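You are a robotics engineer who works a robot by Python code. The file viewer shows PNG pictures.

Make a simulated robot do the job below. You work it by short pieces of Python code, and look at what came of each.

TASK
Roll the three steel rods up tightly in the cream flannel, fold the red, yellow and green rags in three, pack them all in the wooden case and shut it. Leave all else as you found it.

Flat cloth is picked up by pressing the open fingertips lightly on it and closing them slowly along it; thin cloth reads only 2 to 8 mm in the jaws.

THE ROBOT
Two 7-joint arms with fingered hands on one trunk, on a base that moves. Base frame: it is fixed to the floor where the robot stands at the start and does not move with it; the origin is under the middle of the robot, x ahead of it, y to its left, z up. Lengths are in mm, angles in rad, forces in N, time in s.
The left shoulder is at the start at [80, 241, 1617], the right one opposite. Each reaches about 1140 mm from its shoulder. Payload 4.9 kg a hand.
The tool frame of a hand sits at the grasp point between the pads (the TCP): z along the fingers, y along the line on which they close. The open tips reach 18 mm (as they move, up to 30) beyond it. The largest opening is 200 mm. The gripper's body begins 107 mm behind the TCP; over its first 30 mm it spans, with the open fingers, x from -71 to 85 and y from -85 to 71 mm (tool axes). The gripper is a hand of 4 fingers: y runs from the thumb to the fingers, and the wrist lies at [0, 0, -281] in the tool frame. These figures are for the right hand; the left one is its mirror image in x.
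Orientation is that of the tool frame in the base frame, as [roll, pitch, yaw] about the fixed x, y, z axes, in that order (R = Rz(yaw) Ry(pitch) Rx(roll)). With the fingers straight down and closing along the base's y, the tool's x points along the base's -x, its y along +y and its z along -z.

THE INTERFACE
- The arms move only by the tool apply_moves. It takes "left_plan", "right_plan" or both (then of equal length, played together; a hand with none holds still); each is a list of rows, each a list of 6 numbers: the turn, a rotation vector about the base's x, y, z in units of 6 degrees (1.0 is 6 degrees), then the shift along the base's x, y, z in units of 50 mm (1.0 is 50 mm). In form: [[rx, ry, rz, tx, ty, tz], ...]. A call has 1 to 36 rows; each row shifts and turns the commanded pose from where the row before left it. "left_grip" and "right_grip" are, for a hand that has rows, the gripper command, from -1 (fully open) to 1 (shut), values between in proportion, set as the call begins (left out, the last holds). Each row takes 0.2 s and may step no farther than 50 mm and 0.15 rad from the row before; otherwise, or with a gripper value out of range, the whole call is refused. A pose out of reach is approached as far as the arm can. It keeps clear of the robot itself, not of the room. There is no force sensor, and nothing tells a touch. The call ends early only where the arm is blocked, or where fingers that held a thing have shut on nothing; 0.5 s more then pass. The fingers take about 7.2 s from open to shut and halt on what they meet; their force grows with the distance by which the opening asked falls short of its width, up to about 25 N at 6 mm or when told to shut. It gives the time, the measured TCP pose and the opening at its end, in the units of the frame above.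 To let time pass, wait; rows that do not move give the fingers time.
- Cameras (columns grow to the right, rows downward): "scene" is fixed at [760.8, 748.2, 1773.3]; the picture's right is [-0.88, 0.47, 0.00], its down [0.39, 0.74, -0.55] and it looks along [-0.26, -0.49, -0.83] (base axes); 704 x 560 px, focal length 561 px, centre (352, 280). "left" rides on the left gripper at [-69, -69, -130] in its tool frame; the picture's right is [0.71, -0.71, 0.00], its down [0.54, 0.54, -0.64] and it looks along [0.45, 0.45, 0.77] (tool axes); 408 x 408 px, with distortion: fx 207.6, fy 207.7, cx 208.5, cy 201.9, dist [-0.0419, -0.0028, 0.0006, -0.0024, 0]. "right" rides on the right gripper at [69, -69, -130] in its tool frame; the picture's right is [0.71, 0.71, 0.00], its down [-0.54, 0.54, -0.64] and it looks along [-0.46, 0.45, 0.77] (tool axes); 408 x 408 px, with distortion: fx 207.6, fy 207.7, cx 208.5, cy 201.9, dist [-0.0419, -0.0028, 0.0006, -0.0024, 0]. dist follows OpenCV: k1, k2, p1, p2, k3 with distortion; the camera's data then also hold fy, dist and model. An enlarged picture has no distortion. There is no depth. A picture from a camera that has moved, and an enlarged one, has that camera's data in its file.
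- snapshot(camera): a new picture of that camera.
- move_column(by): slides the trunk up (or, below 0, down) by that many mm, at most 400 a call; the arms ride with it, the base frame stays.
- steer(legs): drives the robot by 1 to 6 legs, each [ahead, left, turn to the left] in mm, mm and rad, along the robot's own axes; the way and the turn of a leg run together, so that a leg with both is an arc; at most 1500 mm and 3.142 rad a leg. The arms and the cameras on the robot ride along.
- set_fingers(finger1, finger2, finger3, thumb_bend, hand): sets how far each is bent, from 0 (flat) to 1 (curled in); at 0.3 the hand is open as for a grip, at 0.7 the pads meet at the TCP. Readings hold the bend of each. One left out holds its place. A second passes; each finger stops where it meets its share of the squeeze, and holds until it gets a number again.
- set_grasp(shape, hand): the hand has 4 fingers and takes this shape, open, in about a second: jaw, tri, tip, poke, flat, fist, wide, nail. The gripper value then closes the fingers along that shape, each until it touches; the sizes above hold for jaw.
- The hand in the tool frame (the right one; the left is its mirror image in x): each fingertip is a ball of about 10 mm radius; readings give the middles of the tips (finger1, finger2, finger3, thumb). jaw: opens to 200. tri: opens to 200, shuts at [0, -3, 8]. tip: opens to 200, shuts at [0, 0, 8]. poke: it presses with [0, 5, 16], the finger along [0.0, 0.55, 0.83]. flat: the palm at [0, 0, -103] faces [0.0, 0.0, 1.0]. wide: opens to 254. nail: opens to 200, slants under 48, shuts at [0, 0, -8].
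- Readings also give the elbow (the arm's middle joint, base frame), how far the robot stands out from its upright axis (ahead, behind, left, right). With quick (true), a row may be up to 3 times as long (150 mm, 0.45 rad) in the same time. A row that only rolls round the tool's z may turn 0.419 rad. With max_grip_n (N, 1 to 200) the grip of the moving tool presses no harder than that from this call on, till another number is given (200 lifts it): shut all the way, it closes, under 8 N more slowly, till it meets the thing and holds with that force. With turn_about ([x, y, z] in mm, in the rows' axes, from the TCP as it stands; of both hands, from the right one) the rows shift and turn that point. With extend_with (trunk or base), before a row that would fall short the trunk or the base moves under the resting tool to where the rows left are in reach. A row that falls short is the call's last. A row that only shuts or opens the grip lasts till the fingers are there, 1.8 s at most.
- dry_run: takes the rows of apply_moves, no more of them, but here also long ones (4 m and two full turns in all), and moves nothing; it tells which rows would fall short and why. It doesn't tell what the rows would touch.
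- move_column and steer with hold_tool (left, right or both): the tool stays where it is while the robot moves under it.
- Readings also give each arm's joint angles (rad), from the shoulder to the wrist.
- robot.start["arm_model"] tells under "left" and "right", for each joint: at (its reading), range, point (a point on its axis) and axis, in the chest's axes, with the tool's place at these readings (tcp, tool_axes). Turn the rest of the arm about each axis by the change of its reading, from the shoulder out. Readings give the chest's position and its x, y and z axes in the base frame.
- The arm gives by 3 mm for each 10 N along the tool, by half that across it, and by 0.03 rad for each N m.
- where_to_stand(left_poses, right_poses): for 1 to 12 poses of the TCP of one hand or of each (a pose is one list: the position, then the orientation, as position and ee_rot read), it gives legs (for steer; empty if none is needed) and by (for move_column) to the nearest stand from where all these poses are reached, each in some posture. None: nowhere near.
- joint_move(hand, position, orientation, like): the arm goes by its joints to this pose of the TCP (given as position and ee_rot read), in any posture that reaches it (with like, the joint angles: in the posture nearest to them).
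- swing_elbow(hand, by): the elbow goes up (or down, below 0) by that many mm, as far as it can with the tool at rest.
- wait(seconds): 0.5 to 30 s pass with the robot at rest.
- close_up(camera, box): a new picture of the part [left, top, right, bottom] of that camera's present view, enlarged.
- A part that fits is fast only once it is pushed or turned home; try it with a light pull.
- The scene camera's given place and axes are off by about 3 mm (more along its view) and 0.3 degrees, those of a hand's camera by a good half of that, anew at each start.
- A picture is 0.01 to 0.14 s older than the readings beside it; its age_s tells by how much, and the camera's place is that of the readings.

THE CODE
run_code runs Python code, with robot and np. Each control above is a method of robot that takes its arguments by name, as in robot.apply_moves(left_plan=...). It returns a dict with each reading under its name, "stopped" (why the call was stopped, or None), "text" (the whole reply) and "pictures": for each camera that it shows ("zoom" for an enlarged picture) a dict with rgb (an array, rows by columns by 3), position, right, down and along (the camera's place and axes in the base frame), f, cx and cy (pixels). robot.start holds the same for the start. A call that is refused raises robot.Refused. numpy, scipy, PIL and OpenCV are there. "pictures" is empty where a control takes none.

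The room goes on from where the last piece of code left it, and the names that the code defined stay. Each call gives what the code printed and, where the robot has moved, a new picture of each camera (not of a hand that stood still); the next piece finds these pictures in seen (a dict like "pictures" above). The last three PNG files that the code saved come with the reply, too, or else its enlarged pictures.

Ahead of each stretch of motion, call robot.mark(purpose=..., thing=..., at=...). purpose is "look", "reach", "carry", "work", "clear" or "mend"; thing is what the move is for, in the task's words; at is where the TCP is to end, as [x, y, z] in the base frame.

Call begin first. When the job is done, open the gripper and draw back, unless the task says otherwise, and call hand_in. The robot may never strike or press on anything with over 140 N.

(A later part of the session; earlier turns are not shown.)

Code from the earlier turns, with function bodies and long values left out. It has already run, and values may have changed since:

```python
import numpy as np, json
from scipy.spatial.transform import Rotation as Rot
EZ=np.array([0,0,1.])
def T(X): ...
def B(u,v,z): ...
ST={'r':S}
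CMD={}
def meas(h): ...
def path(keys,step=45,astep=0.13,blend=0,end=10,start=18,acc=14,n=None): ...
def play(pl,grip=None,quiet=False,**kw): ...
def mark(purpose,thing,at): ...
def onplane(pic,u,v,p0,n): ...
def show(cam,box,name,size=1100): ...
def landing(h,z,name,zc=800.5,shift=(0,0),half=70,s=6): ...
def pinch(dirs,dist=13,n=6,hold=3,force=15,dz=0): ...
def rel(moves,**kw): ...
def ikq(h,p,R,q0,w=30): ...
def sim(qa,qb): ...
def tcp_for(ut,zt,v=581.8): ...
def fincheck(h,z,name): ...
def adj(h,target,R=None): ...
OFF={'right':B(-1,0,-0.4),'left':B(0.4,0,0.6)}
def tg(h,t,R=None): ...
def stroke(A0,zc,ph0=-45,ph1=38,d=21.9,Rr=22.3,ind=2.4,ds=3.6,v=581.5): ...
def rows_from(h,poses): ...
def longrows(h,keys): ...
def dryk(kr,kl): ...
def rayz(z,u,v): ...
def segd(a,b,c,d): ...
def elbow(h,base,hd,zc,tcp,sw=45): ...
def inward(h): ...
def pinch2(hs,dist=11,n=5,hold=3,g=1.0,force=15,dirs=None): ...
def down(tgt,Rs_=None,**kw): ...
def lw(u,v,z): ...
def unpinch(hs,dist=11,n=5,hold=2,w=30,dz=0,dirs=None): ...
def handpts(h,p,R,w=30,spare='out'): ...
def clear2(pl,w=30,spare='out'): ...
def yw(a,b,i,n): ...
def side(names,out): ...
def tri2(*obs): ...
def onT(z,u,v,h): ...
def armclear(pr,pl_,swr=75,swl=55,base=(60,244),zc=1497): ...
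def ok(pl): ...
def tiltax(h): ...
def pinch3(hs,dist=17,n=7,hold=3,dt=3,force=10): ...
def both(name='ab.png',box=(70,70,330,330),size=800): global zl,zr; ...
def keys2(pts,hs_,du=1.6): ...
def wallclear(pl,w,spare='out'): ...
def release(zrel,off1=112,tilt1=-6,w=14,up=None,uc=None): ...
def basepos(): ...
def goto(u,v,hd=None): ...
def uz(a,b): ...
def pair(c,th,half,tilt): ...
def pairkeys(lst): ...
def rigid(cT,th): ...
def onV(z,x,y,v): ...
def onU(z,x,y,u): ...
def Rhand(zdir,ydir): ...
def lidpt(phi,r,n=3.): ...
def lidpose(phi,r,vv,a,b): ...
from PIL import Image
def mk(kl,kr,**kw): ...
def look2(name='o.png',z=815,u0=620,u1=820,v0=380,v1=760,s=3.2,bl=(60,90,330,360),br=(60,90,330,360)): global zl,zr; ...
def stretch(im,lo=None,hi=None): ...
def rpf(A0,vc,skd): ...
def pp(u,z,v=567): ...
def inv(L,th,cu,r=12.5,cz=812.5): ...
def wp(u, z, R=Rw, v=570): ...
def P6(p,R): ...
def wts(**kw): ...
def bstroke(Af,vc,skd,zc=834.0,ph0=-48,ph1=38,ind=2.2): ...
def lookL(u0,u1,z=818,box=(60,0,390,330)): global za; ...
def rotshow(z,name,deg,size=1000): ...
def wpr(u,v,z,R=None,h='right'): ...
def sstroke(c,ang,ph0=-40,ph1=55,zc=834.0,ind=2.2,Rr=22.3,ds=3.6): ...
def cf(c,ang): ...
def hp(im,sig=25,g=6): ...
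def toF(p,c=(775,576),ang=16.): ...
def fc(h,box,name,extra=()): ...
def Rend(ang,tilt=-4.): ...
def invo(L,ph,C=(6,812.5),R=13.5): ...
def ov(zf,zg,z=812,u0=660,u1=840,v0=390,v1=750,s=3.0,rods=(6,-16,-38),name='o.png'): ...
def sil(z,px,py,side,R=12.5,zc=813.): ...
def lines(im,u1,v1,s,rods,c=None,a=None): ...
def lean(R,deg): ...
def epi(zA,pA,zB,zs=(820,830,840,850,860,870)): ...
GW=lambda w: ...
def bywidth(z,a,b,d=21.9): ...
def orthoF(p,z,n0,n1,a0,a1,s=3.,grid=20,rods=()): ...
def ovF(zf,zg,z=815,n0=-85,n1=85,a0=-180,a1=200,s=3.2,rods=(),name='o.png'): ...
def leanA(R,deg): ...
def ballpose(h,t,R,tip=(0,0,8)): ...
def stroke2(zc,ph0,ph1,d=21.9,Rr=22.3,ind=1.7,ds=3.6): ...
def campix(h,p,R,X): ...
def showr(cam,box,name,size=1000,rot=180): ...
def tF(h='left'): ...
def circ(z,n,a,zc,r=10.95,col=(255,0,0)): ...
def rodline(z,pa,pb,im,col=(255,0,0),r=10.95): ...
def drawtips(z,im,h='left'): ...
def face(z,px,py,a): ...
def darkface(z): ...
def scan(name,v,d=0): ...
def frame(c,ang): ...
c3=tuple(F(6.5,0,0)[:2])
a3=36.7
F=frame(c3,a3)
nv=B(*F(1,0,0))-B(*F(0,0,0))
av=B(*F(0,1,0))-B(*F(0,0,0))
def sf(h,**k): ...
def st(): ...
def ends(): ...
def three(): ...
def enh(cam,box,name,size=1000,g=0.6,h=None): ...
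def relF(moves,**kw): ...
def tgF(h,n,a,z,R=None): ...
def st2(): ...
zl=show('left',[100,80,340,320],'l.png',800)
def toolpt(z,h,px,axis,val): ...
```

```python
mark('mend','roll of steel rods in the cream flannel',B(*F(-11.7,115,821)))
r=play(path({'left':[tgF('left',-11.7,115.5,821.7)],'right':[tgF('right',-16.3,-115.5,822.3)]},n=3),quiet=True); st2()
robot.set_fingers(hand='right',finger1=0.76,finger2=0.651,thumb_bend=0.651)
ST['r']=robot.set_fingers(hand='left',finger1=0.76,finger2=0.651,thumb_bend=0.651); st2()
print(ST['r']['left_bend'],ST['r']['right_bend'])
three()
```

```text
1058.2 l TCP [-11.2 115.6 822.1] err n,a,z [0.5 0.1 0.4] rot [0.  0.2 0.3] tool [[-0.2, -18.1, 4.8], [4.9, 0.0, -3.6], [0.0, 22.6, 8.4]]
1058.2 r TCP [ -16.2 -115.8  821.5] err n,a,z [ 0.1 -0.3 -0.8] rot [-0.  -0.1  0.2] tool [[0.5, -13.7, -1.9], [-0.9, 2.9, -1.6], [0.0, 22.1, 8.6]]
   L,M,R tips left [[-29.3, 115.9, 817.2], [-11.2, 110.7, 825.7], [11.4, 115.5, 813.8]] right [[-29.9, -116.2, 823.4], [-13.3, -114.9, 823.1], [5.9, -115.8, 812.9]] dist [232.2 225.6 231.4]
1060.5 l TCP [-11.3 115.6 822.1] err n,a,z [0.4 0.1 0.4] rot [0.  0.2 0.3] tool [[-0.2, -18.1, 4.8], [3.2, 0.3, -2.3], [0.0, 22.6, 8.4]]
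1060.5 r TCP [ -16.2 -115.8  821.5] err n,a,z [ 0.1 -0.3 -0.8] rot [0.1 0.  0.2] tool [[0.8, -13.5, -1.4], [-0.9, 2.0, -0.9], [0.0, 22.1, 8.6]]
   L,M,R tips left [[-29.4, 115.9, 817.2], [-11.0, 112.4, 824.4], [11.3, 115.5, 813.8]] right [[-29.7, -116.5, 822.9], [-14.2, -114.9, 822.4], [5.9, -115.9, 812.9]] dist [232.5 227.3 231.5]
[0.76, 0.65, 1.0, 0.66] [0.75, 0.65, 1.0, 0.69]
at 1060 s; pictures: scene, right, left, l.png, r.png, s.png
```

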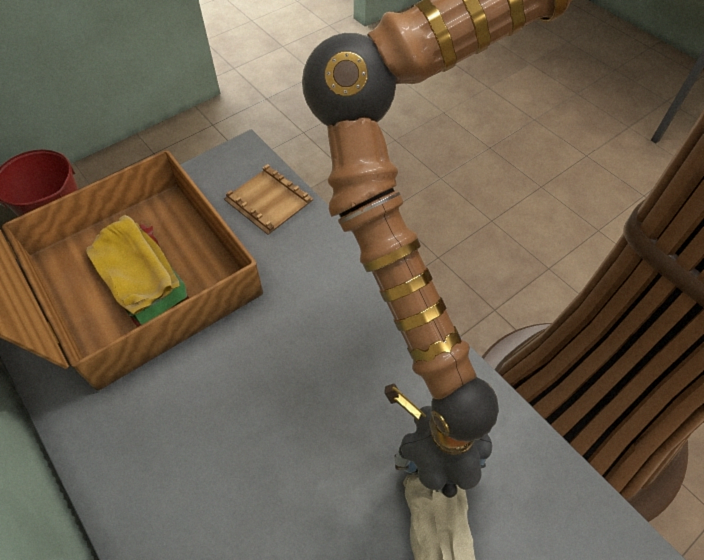

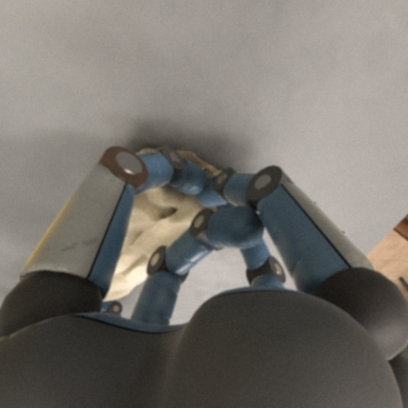

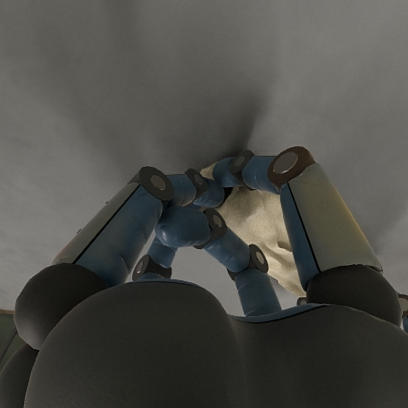

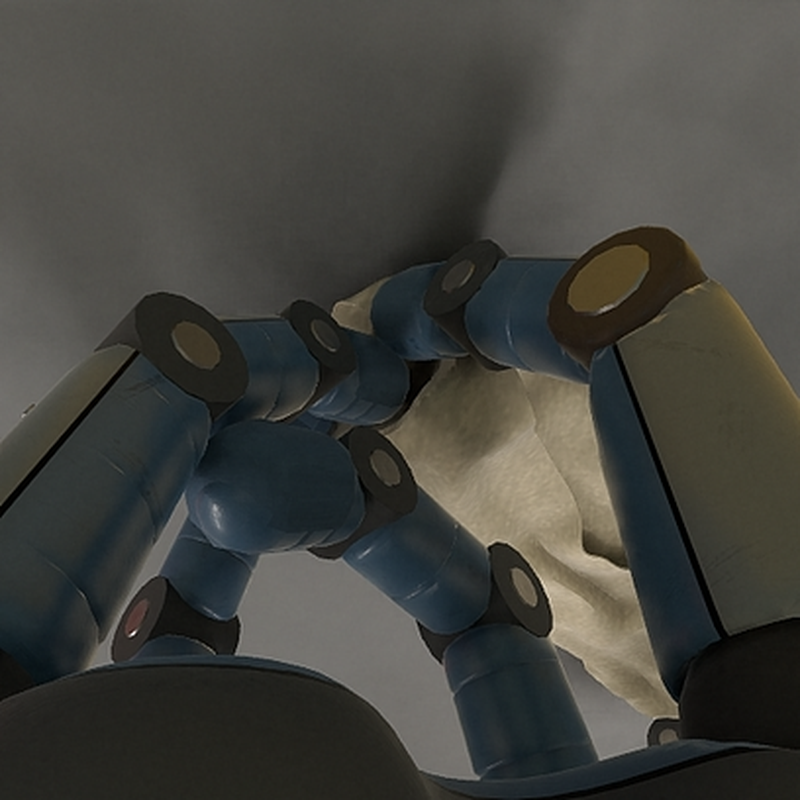

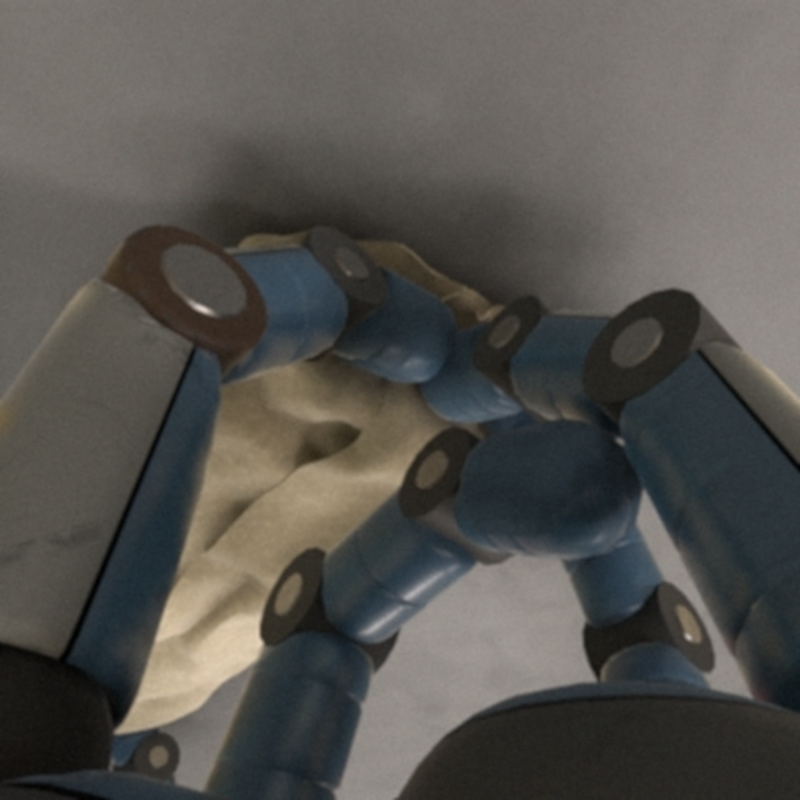

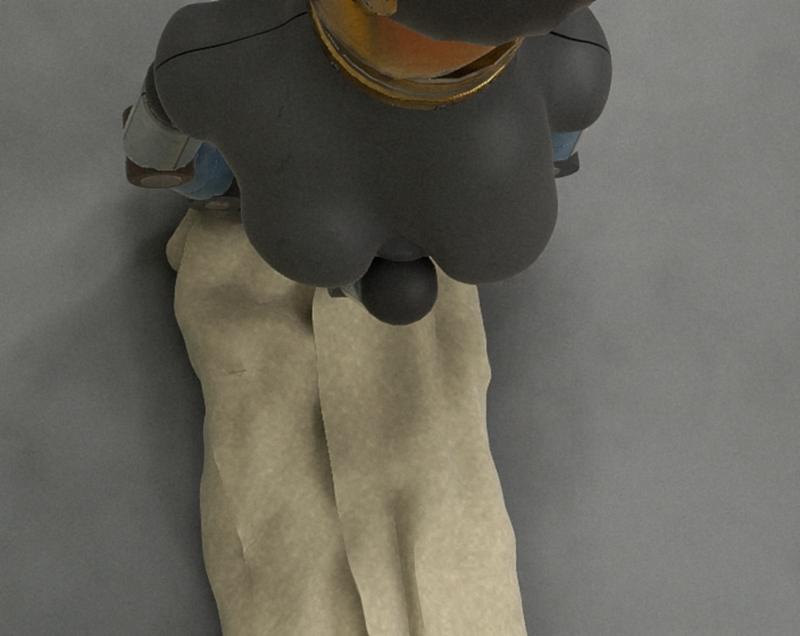

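```python
robot.set_fingers(hand='right',thumb_bend=0.60)
ST['r']=robot.set_fingers(hand='left',thumb_bend=0.60); st2()
print(ST['r']['left_bend'],ST['r']['right_bend'])
robot.set_fingers(hand='right',thumb_bend=0.648)
ST['r']=robot.set_fingers(hand='left',thumb_bend=0.648); st2()
print(ST['r']['left_bend'],ST['r']['right_bend'])
three()
```

```text
1063.0 l TCP [-11.3 115.6 822.1] err n,a,z [0.4 0.1 0.4] rot [0.  0.2 0.3] tool [[0.2, -29.7, 4.7], [3.2, 0.3, -2.3], [0.0, 22.6, 8.4]]
1063.0 r TCP [ -16.3 -115.7  821.5] err n,a,z [ 0.  -0.2 -0.8] rot [0.1 0.  0.2] tool [[0.6, -25.4, -1.6], [-1.5, 0.3, -2.0], [0.0, 22.1, 8.6]]
   L,M,R tips left [[-41.0, 115.6, 817.3], [-11.0, 112.4, 824.4], [11.3, 115.5, 813.8]] right [[-41.7, -116.2, 823.1], [-16.0, -114.2, 823.5], [5.8, -115.8, 812.9]] dist [231.9 226.7 231.4]
[0.76, 0.65, 1.0, 0.61] [0.76, 0.65, 1.0, 0.61]
1065.4 l TCP [-11.2 115.7 822.1] err n,a,z [0.5 0.2 0.4] rot [0.  0.2 0.3] tool [[-0.2, -20.6, 4.3], [3.2, 0.3, -2.3], [0.0, 22.6, 8.4]]
1065.4 r TCP [ -16.3 -115.7  821.5] err n,a,z [ 0.  -0.2 -0.8] rot [0.1 0.  0.2] tool [[0.7, -16.0, -0.9], [-2.2, 1.4, -2.0], [0.0, 22.1, 8.6]]
   L,M,R tips left [[-31.8, 116.0, 817.7], [-11.0, 112.5, 824.4], [11.4, 115.6, 813.8]] right [[-32.3, -116.4, 822.4], [-14.9, -113.5, 823.5], [5.8, -115.8, 812.9]] dist [232.4 226.  231.5]
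[0.76, 0.65, 1.0, 0.65] [0.76, 0.65, 1.0, 0.68]
at 1065 s; pictures: scene, l.png, r.png, s.png
```

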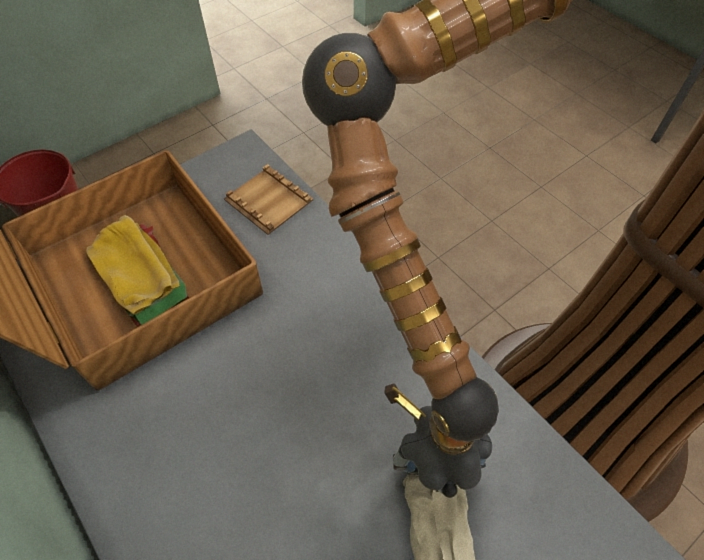

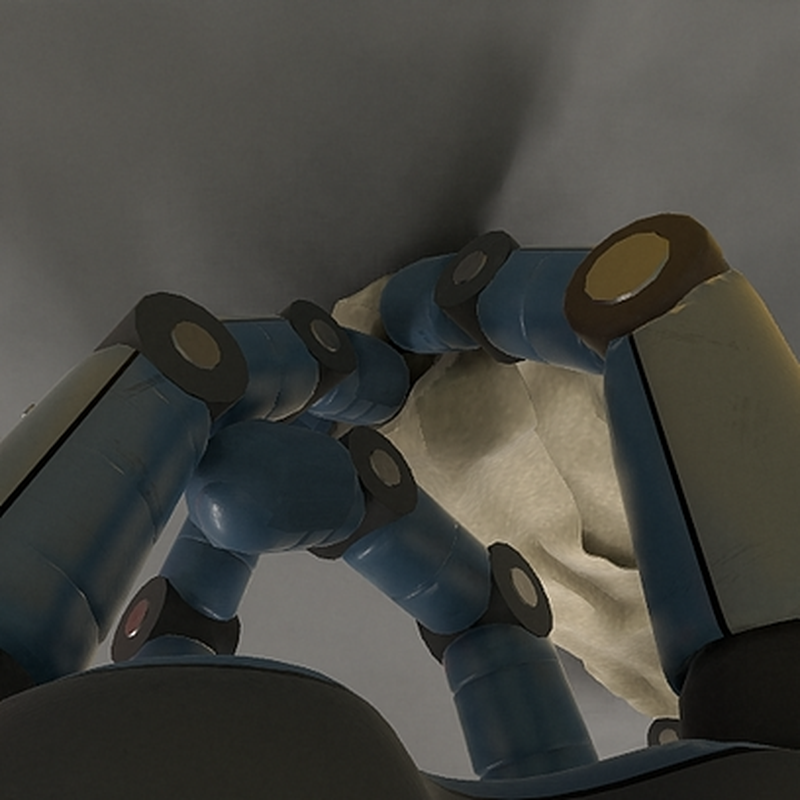

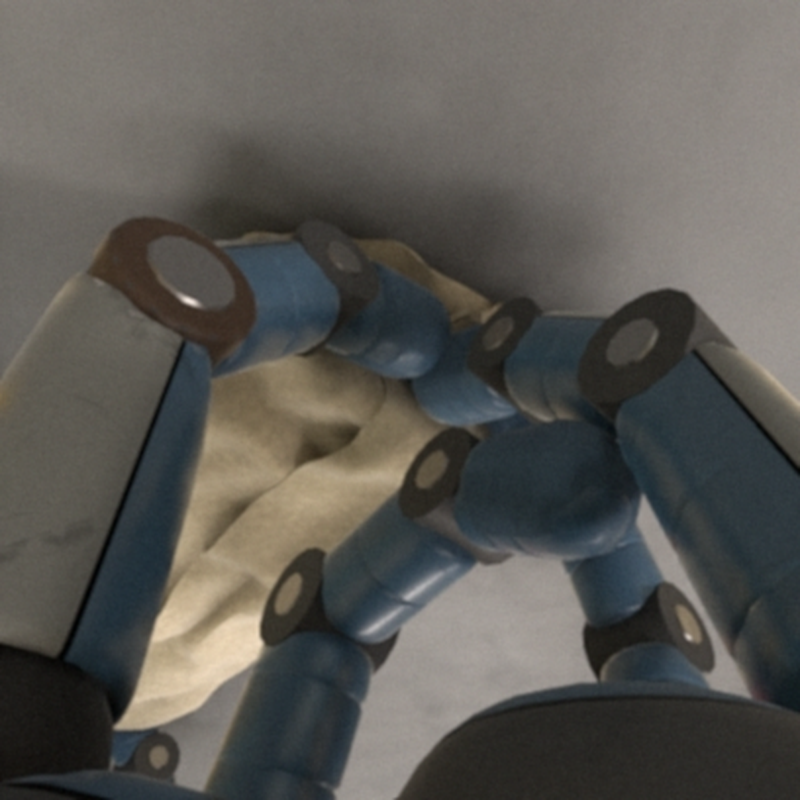

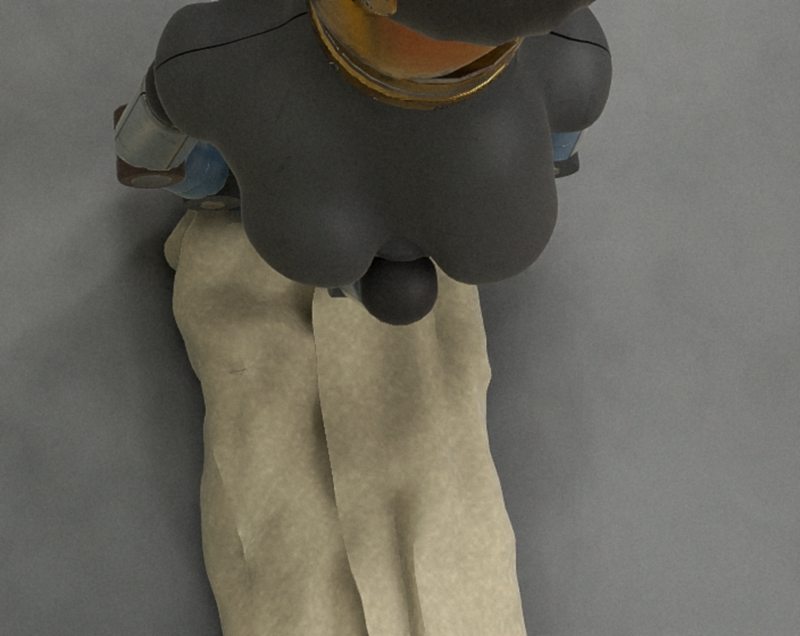

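```python
robot.set_fingers(hand='right',thumb_bend=0.52)
ST['r']=robot.set_fingers(hand='left',thumb_bend=0.52); st2()
print(ST['r']['left_bend'],ST['r']['right_bend'])
print(ST['r']['text'][:1500])
```

```text
1068.1 l TCP [-11.3 115.6 822.1] err n,a,z [0.4 0.1 0.4] rot [0.  0.2 0.3] tool [[-0.2, -51.5, 7.3], [3.2, 0.3, -2.3], [0.0, 22.6, 8.4]]
1068.1 r TCP [ -16.2 -115.8  821.5] err n,a,z [ 0.1 -0.3 -0.8] rot [0.1 0.  0.2] tool [[-0.1, -55.4, 7.0], [-2.9, -0.3, -2.1], [0.0, 22.1, 8.6]]
   L,M,R tips left [[-62.8, 116.1, 814.6], [-11.0, 112.4, 824.4], [11.3, 115.5, 813.8]] right [[-71.6, -115.5, 814.5], [-16.5, -112.9, 823.6], [5.9, -115.9, 812.9]] dist [231.8 225.4 231.5]
[0.76, 0.65, 1.0, 0.52] [0.76, 0.65, 1.0, 0.52]
t: 1068.1
left_position: [619.2, 792.9, 822.1]
left_ee_rot: [3.138, 0.0, -2.033]
left_grip_width: 37.6
left_shape: fingers
left_bend: [0.76, 0.65, 1.0, 0.52]
left_fingertips: [[3.2, 0.3, -2.3], [0.0, 22.6, 8.4], [-25.5, 0.7, -56.4], [-0.2, -51.5, 7.3]]
left_joint angles: [0.415, 1.325, -2.21, 1.33, 1.442, -0.902, -2.731]
left_elbow: [376.0, 1010.0, 1367.0]
right_position: [519.3, 584.1, 821.5]
right_ee_rot: [-3.142, -0.002, -2.035]
right_grip_width: 40.9
right_shape: fingers
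right_bend: [0.76, 0.65, 1.0, 0.52]
right_fingertips: [[-2.9, -0.3, -2.1], [0.0, 22.1, 8.6], [25.2, 0.1, -56.9], [-0.1, -55.4, 7.0]]
right_joint angles: [0.421, 1.3, -2.246, 1.672, 1.155, -0.962, -1.028]
right_elbow: [500.0, 252.0, 1355.0]
trunk travel left (down, up): [-517.0, 323.0]
robot x, y, heading: [-38.6, 550.8, 0.166]
stands out: [820.0, 300.0, 480.0, 470.0]
chest position: [-29.9, 553.1, 1499.0]
chest axes: [[0.9859, 0.1672, -0.0053], [-0.1672, 0.9859, -0.0002], [0.0052, 0.001, 1.0]]
at 1068 s; pictures: scene, right, left
```

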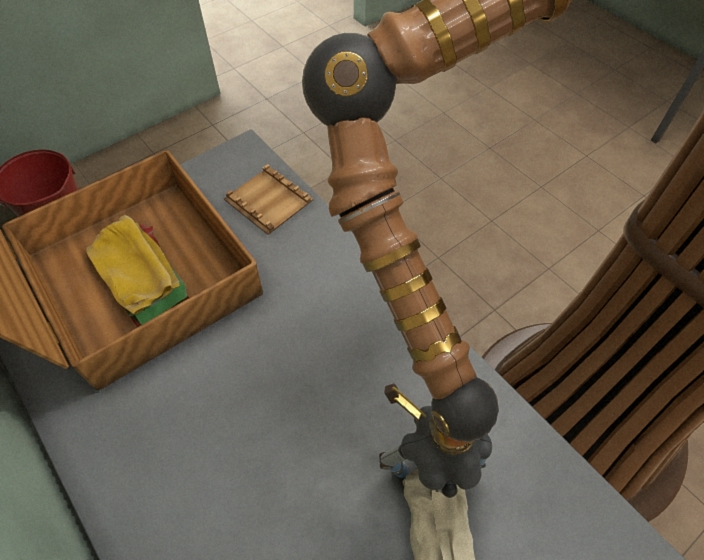

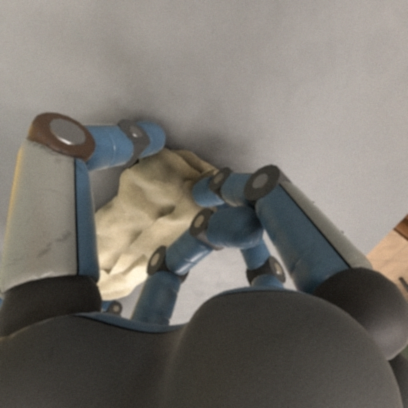

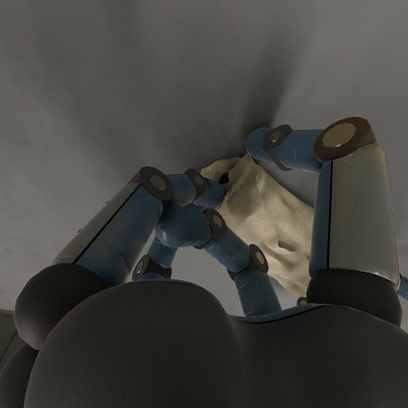

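```python
z=enh('left',[175,130,275,230],'l.png',size=1000,g=0.5,h='left'); im=Image.open('l.png')
for dn in (-21.9,0,21.9): rodline(z,(-11.9+dn,100,812.5),(-16.1+dn,-100,812.5),im)
im.save('l2.png')
z=enh('right',[130,120,240,230],'r.png',size=1000,g=0.8,h='right'); im=Image.open('r.png')
for dn in (-21.9,0,21.9): rodline(z,(-11.9+dn,100,812.5),(-16.1+dn,-100,812.5),im)
im.save('r.png')
```

```text
at 1068 s; pictures: l.png, l2.png, r.png
```

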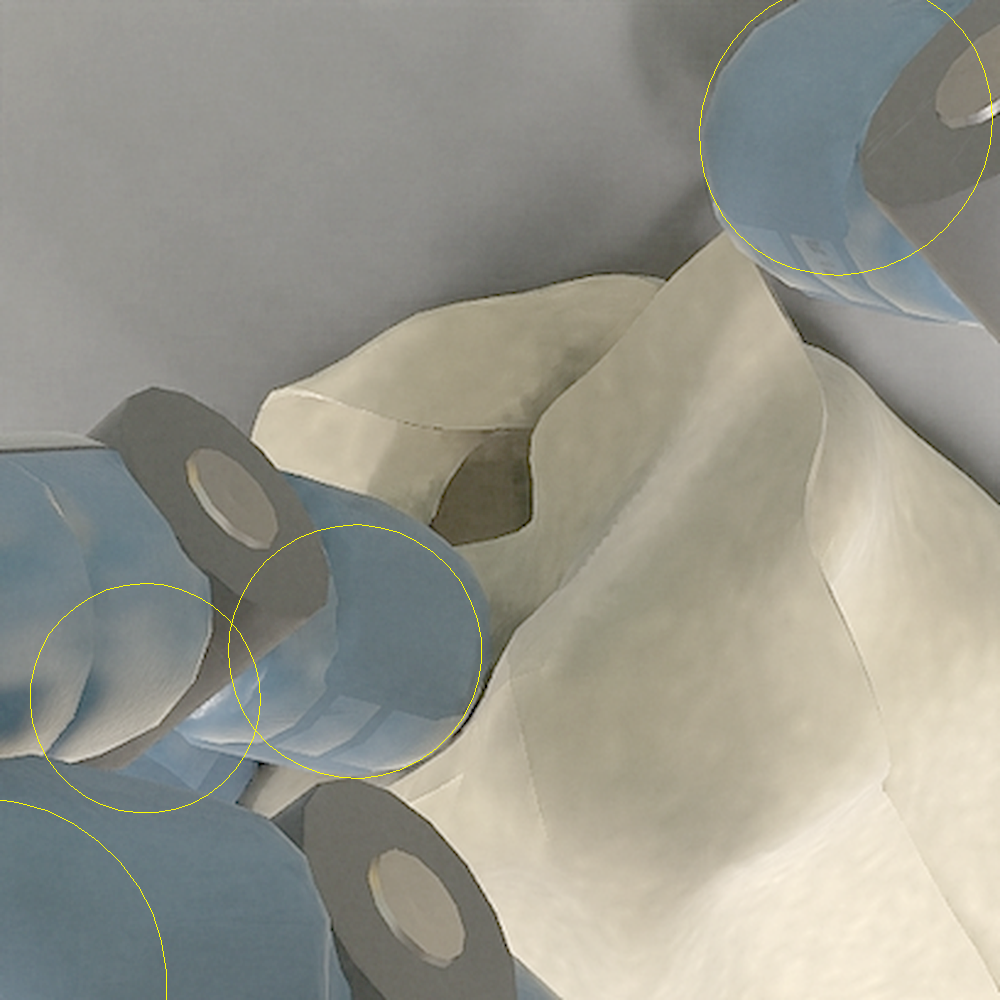

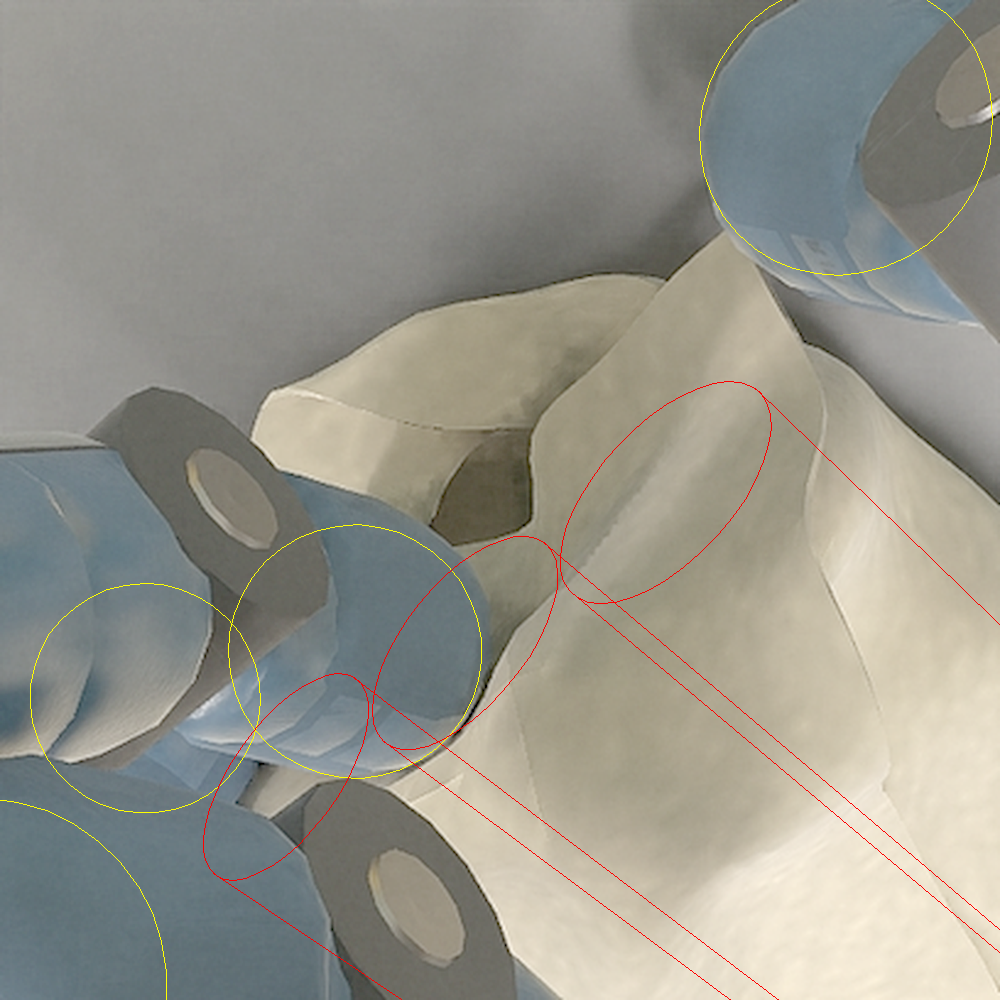

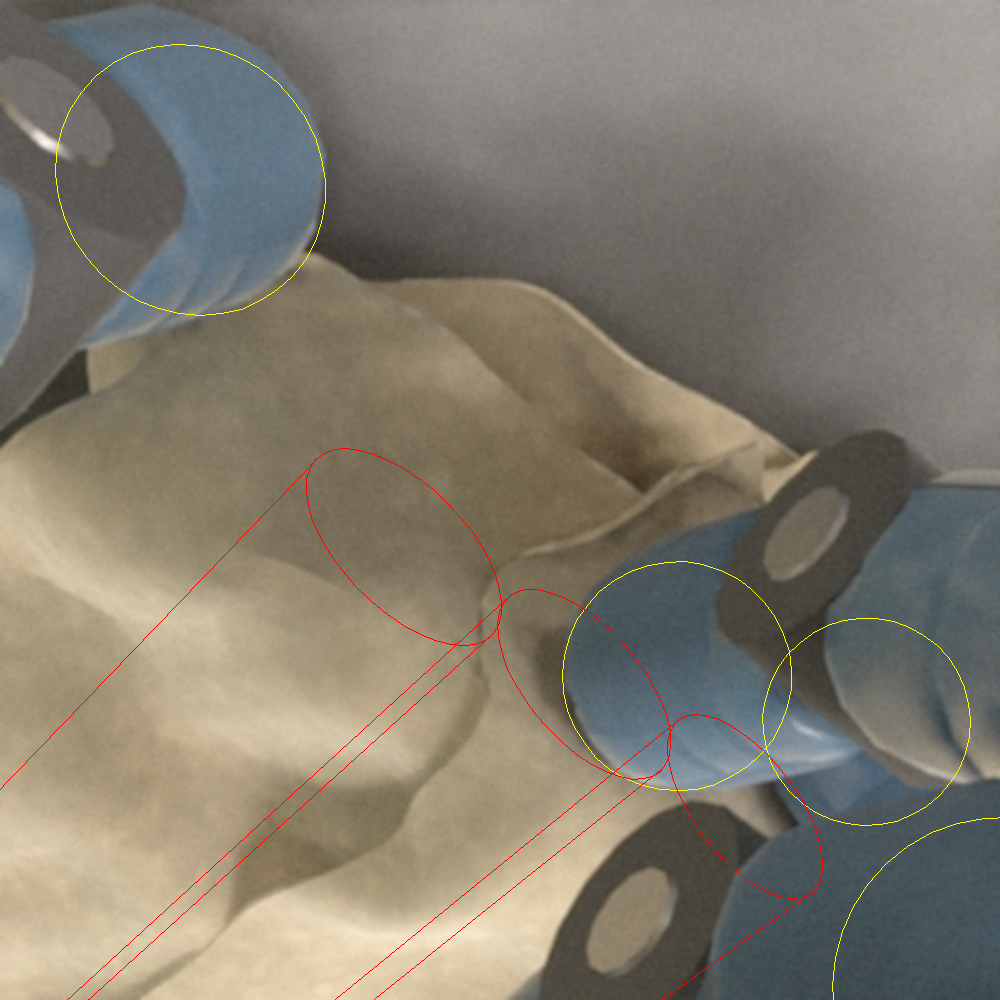

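```python
r=play(path({'left':[tgF('left',-11.7,120,842)],'right':[tgF('right',-16.3,-120,842)]},n=3),quiet=True)
robot.set_fingers(hand='right',finger1=0.754,thumb_bend=0.649)
robot.set_fingers(hand='left',finger1=0.754,thumb_bend=0.649)
ST['r']=robot.wait(seconds=0.6); st2()
print(ST['r']['left_bend'],ST['r']['right_bend'])
```

```text
1072.4 l TCP [-11.5 120.3 842.4] err n,a,z [0.2 0.3 0.4] rot [0.  0.2 0.3] tool [[0.1, -19.8, 3.8], [1.3, -0.3, 0.7], [0.0, 22.6, 8.4]]
1072.4 r TCP [ -16.4 -120.2  841.5] err n,a,z [-0.1 -0.2 -0.5] rot [ 0.1 -0.1  0.2] tool [[0.2, -20.1, 3.0], [-0.9, -0.3, -1.3], [0.0, 22.1, 8.6]]
   L,M,R tips left [[-31.3, 120.3, 838.5], [-11.8, 119.0, 841.7], [11.1, 120.2, 834.1]] right [[-36.5, -120.4, 838.5], [-16.7, -119.3, 842.8], [5.7, -120.3, 832.9]] dist [240.8 238.4 240.6]
[0.75, 0.65, 1.0, 0.65] [0.75, 0.65, 1.0, 0.64]
at 1072 s; pictures: scene, right, left
```

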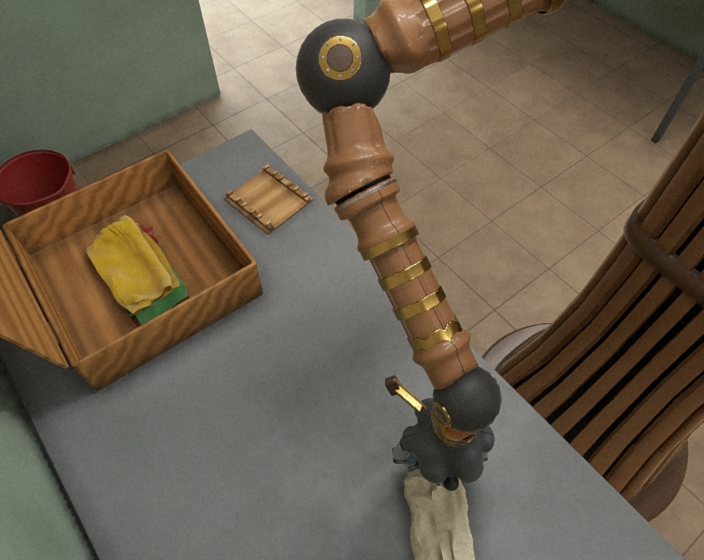

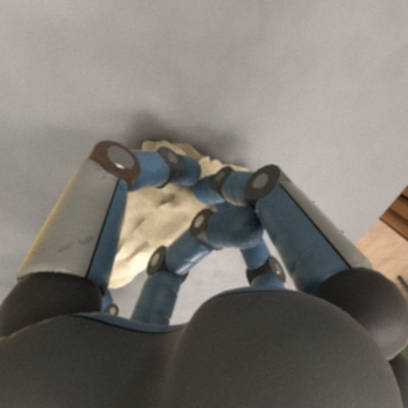

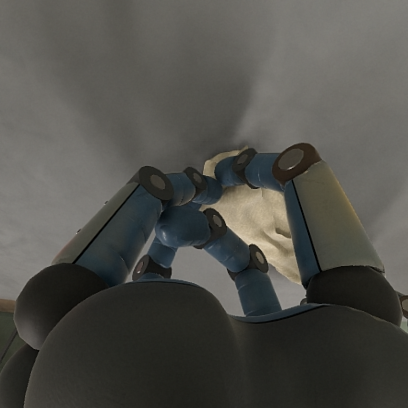

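```python
robot.set_fingers(hand='right',thumb_bend=0.53)
ST['r']=robot.set_fingers(hand='left',thumb_bend=0.53); st2()
robot.set_fingers(hand='right',thumb_bend=0.636)
robot.set_fingers(hand='left',thumb_bend=0.636)
ST['r']=robot.wait(seconds=0.6); st2()
print(ST['r']['left_bend'],ST['r']['right_bend'])
```

```text
1074.9 l TCP [-11.5 120.3 842.4] err n,a,z [0.2 0.3 0.4] rot [0.  0.2 0.3] tool [[-0.5, -49.8, 6.7], [1.3, -0.3, 0.7], [0.0, 22.6, 8.4]]
1074.9 r TCP [ -16.4 -120.2  841.5] err n,a,z [-0.1 -0.2 -0.5] rot [ 0.1 -0.1  0.2] tool [[0.1, -52.1, 8.0], [-0.9, -0.3, -1.3], [0.0, 22.1, 8.6]]
   L,M,R tips left [[-61.3, 121.1, 835.5], [-11.8, 119.0, 841.7], [11.1, 120.2, 834.1]] right [[-68.5, -120.2, 833.6], [-16.7, -119.3, 842.8], [5.7, -120.3, 832.9]] dist [241.4 238.4 240.6]
1078.1 l TCP [-11.5 120.3 842.4] err n,a,z [0.2 0.3 0.4] rot [0.  0.2 0.3] tool [[0.3, -22.2, 5.3], [1.3, -0.3, 0.7], [0.0, 22.6, 8.4]]
1078.1 r TCP [ -16.4 -120.2  841.5] err n,a,z [-0.1 -0.2 -0.5] rot [ 0.1 -0.1  0.2] tool [[0.3, -22.6, 4.2], [-0.9, -0.3, -1.3], [0.0, 22.1, 8.6]]
   L,M,R tips left [[-33.7, 120.2, 837.0], [-11.8, 119.0, 841.7], [11.1, 120.2, 834.1]] right [[-39.0, -120.5, 837.3], [-16.7, -119.3, 842.8], [5.7, -120.3, 832.9]] dist [240.8 238.4 240.6]
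[0.75, 0.65, 1.0, 0.64] [0.75, 0.65, 1.0, 0.64]
at 1078 s; pictures: scene, left
```

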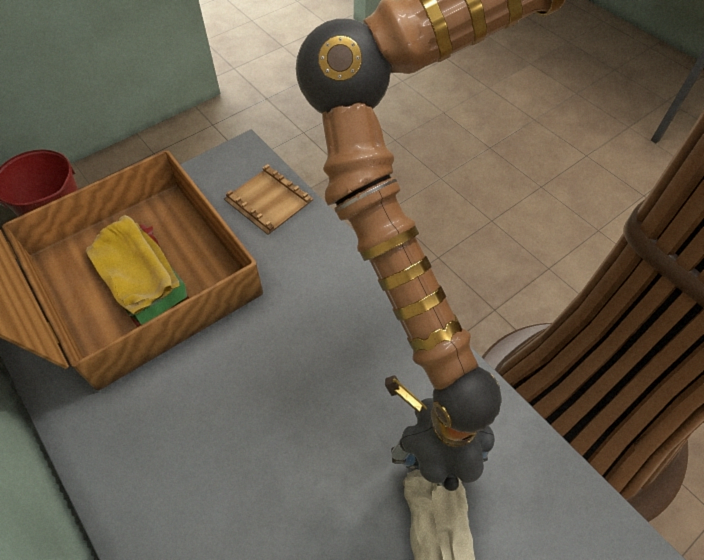

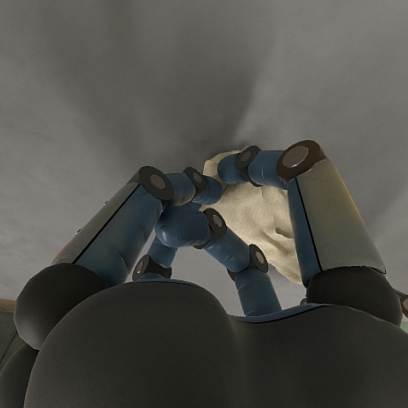

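```python
tl=Rot.from_rotvec(np.radians(5)*np.cross(EZ,-nv))
RL=tl*CMD['left'][1]; RR=tl*CMD['right'][1]
mark('reach','roll of steel rods in the cream flannel',B(*F(-12,108,818.5)))
r=play(path({'left':[tgF('left',-12.2,119,818.2,RL)],'right':[tgF('right',-16.6,-119,818.6,RR)]},n=4),quiet=True); st2()
r=play(path({'left':[tgF('left',-12.3,108,818.2)],'right':[tgF('right',-16.5,-108,818.6)]},n=3),quiet=True); st2()
three()
```

```text
1079.2 l TCP [-11.4 119.  818.9] err n,a,z [ 0.8 -0.   0.7] rot [ 0.3 -0.2  0.3] tool [[0.3, -22.2, 5.3], [1.3, -0.3, 0.7], [0.0, 22.6, 8.4]]
1079.2 r TCP [ -17.1 -118.8  819.1] err n,a,z [-0.5  0.2  0.5] rot [-0.2 -0.1  0.2] tool [[0.0, -21.9, 4.8], [-0.9, -0.3, -1.3], [0.0, 22.1, 8.6]]
   L,M,R tips left [[-33.1, 118.7, 811.8], [-11.7, 117.7, 818.2], [11.8, 118.8, 812.4]] right [[-38.5, -118.7, 812.4], [-17.5, -117.9, 820.4], [5.6, -118.8, 812.4]] dist [237.5 235.7 237.7]
1080.0 l TCP [-11.7 110.4 819. ] err n,a,z [0.6 2.4 0.8] rot [-0.  -0.3  0.4] tool [[0.1, -22.4, 4.1], [-0.6, -0.3, -0.3], [-0.5, 22.1, 7.6]]
1080.0 r TCP [ -17.  -110.6  818.6] err n,a,z [-0.5 -2.6  0. ] rot [0.1 0.  0.2] tool [[0.0, -21.9, 4.8], [-0.6, -0.7, 0.0], [0.4, 22.0, 7.5]]
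   L,M,R tips left [[-33.7, 110.4, 813.1], [-12.0, 111.0, 819.3], [10.9, 110.7, 813.2]] right [[-38.4, -110.6, 811.9], [-17.7, -110.0, 818.5], [5.5, -111.1, 813.1]] dist [221.1 221.1 221.9]
at 1080 s; pictures: scene, right, left, l.png, r.png, s.png
```

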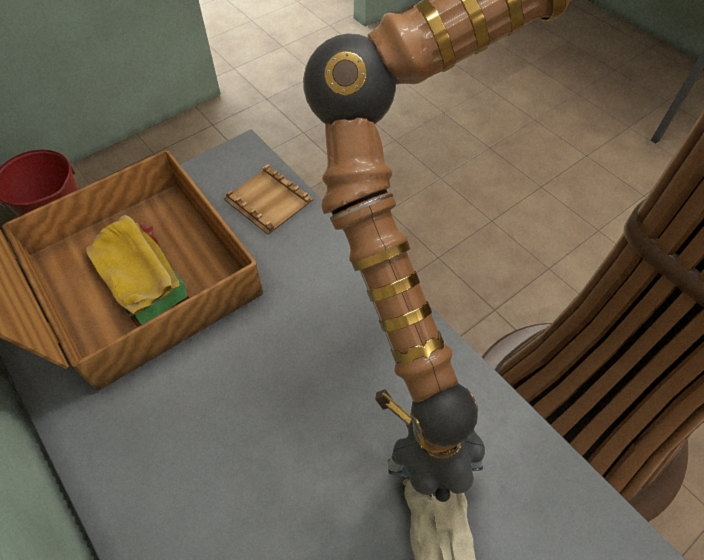

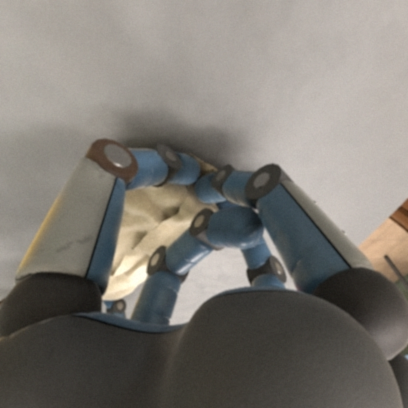

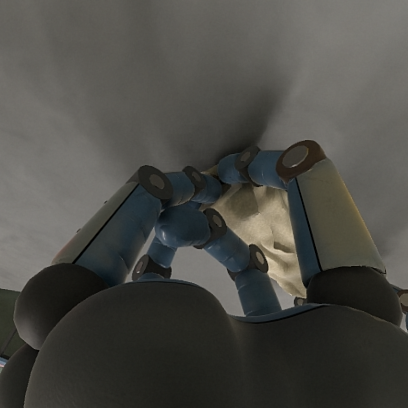

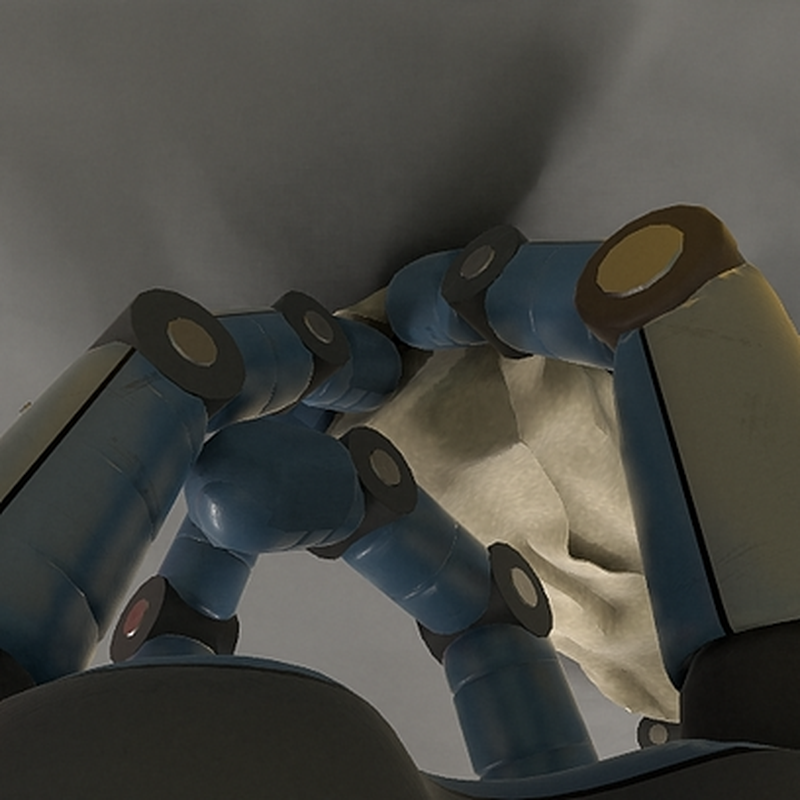

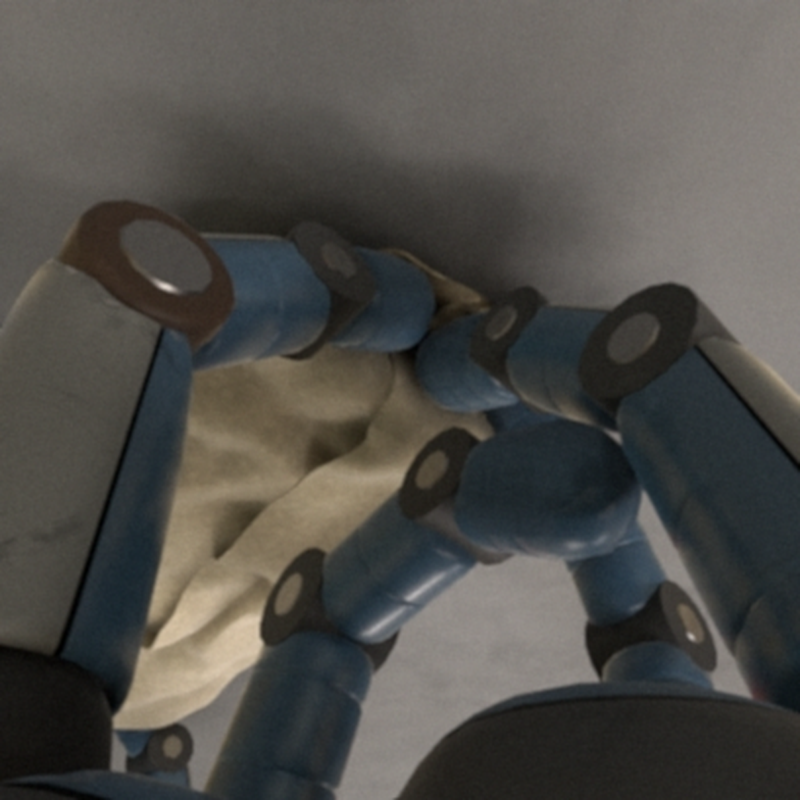

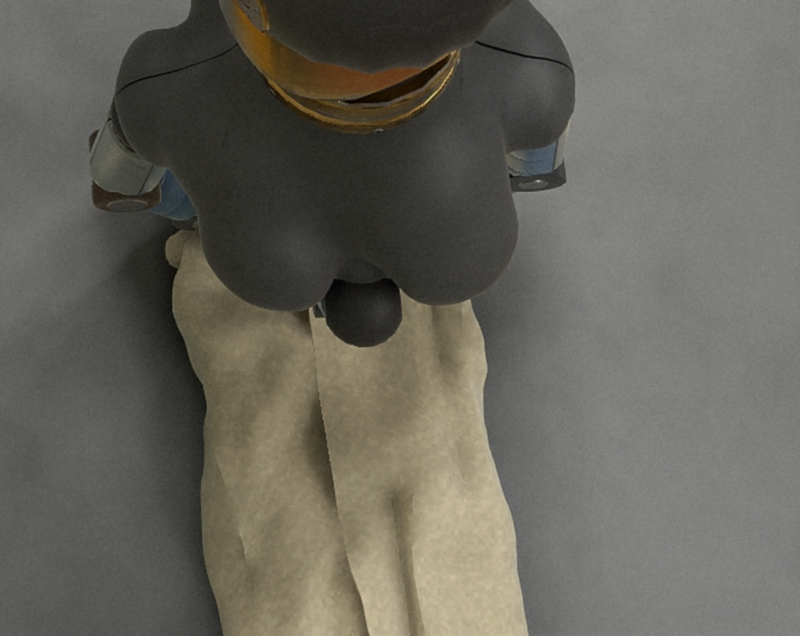

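```python
r=play(path({'left':[tgF('left',-12.5,101,818.2)],'right':[tgF('right',-16.3,-101,818.6)]},n=4),quiet=True); st2()
ST['r']=robot.wait(seconds=0.5); st2()
print(ST['r']['left_bend'],ST['r']['right_bend'])
three()
```

```text
1081.3 l TCP [-12.5 110.8 819.1] err n,a,z [-0.   9.8  0.9] rot [-0.6  0.2  0.8] tool [[0.3, -23.0, 5.6], [-0.3, 0.1, 0.4], [-0.5, 22.1, 7.6]]
1081.3 r TCP [ -16.7 -108.3  818. ] err n,a,z [-0.4 -7.3 -0.6] rot [ 0.5  0.1 -0.3] tool [[-0.1, -23.1, 2.1], [1.4, -0.2, 1.0], [2.8, 20.9, 6.9]]
   L,M,R tips left [[-34.9, 110.8, 811.4], [-12.4, 111.1, 818.7], [10.2, 111.0, 813.5]] right [[-39.5, -108.4, 813.9], [-16.8, -109.8, 817.0], [4.8, -111.1, 813.0]] dist [219.3 221.  222.2]
1081.9 l TCP [-12.  110.6 819.3] err n,a,z [0.5 9.6 1.1] rot [-0.6  0.2  0.8] tool [[0.0, -22.9, 4.2], [-1.3, 0.2, 1.3], [-0.5, 22.1, 7.6]]
1081.9 r TCP [ -16.4 -108.2  817.8] err n,a,z [-0.1 -7.2 -0.8] rot [ 0.5  0.1 -0.4] tool [[-0.6, -27.9, 1.6], [1.4, -0.2, 1.0], [2.9, 20.3, 7.7]]
   L,M,R tips left [[-34.4, 111.0, 813.0], [-11.7, 111.9, 818.0], [10.7, 110.9, 813.7]] right [[-44.0, -107.8, 813.7], [-16.5, -109.6, 816.8], [4.6, -111.0, 812.0]] dist [219.  221.6 222. ]
[0.74, 0.65, 1.0, 0.64] [0.74, 0.66, 1.0, 0.62]
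at 1082 s; pictures: scene, right, l.png, r.png, s.png
```

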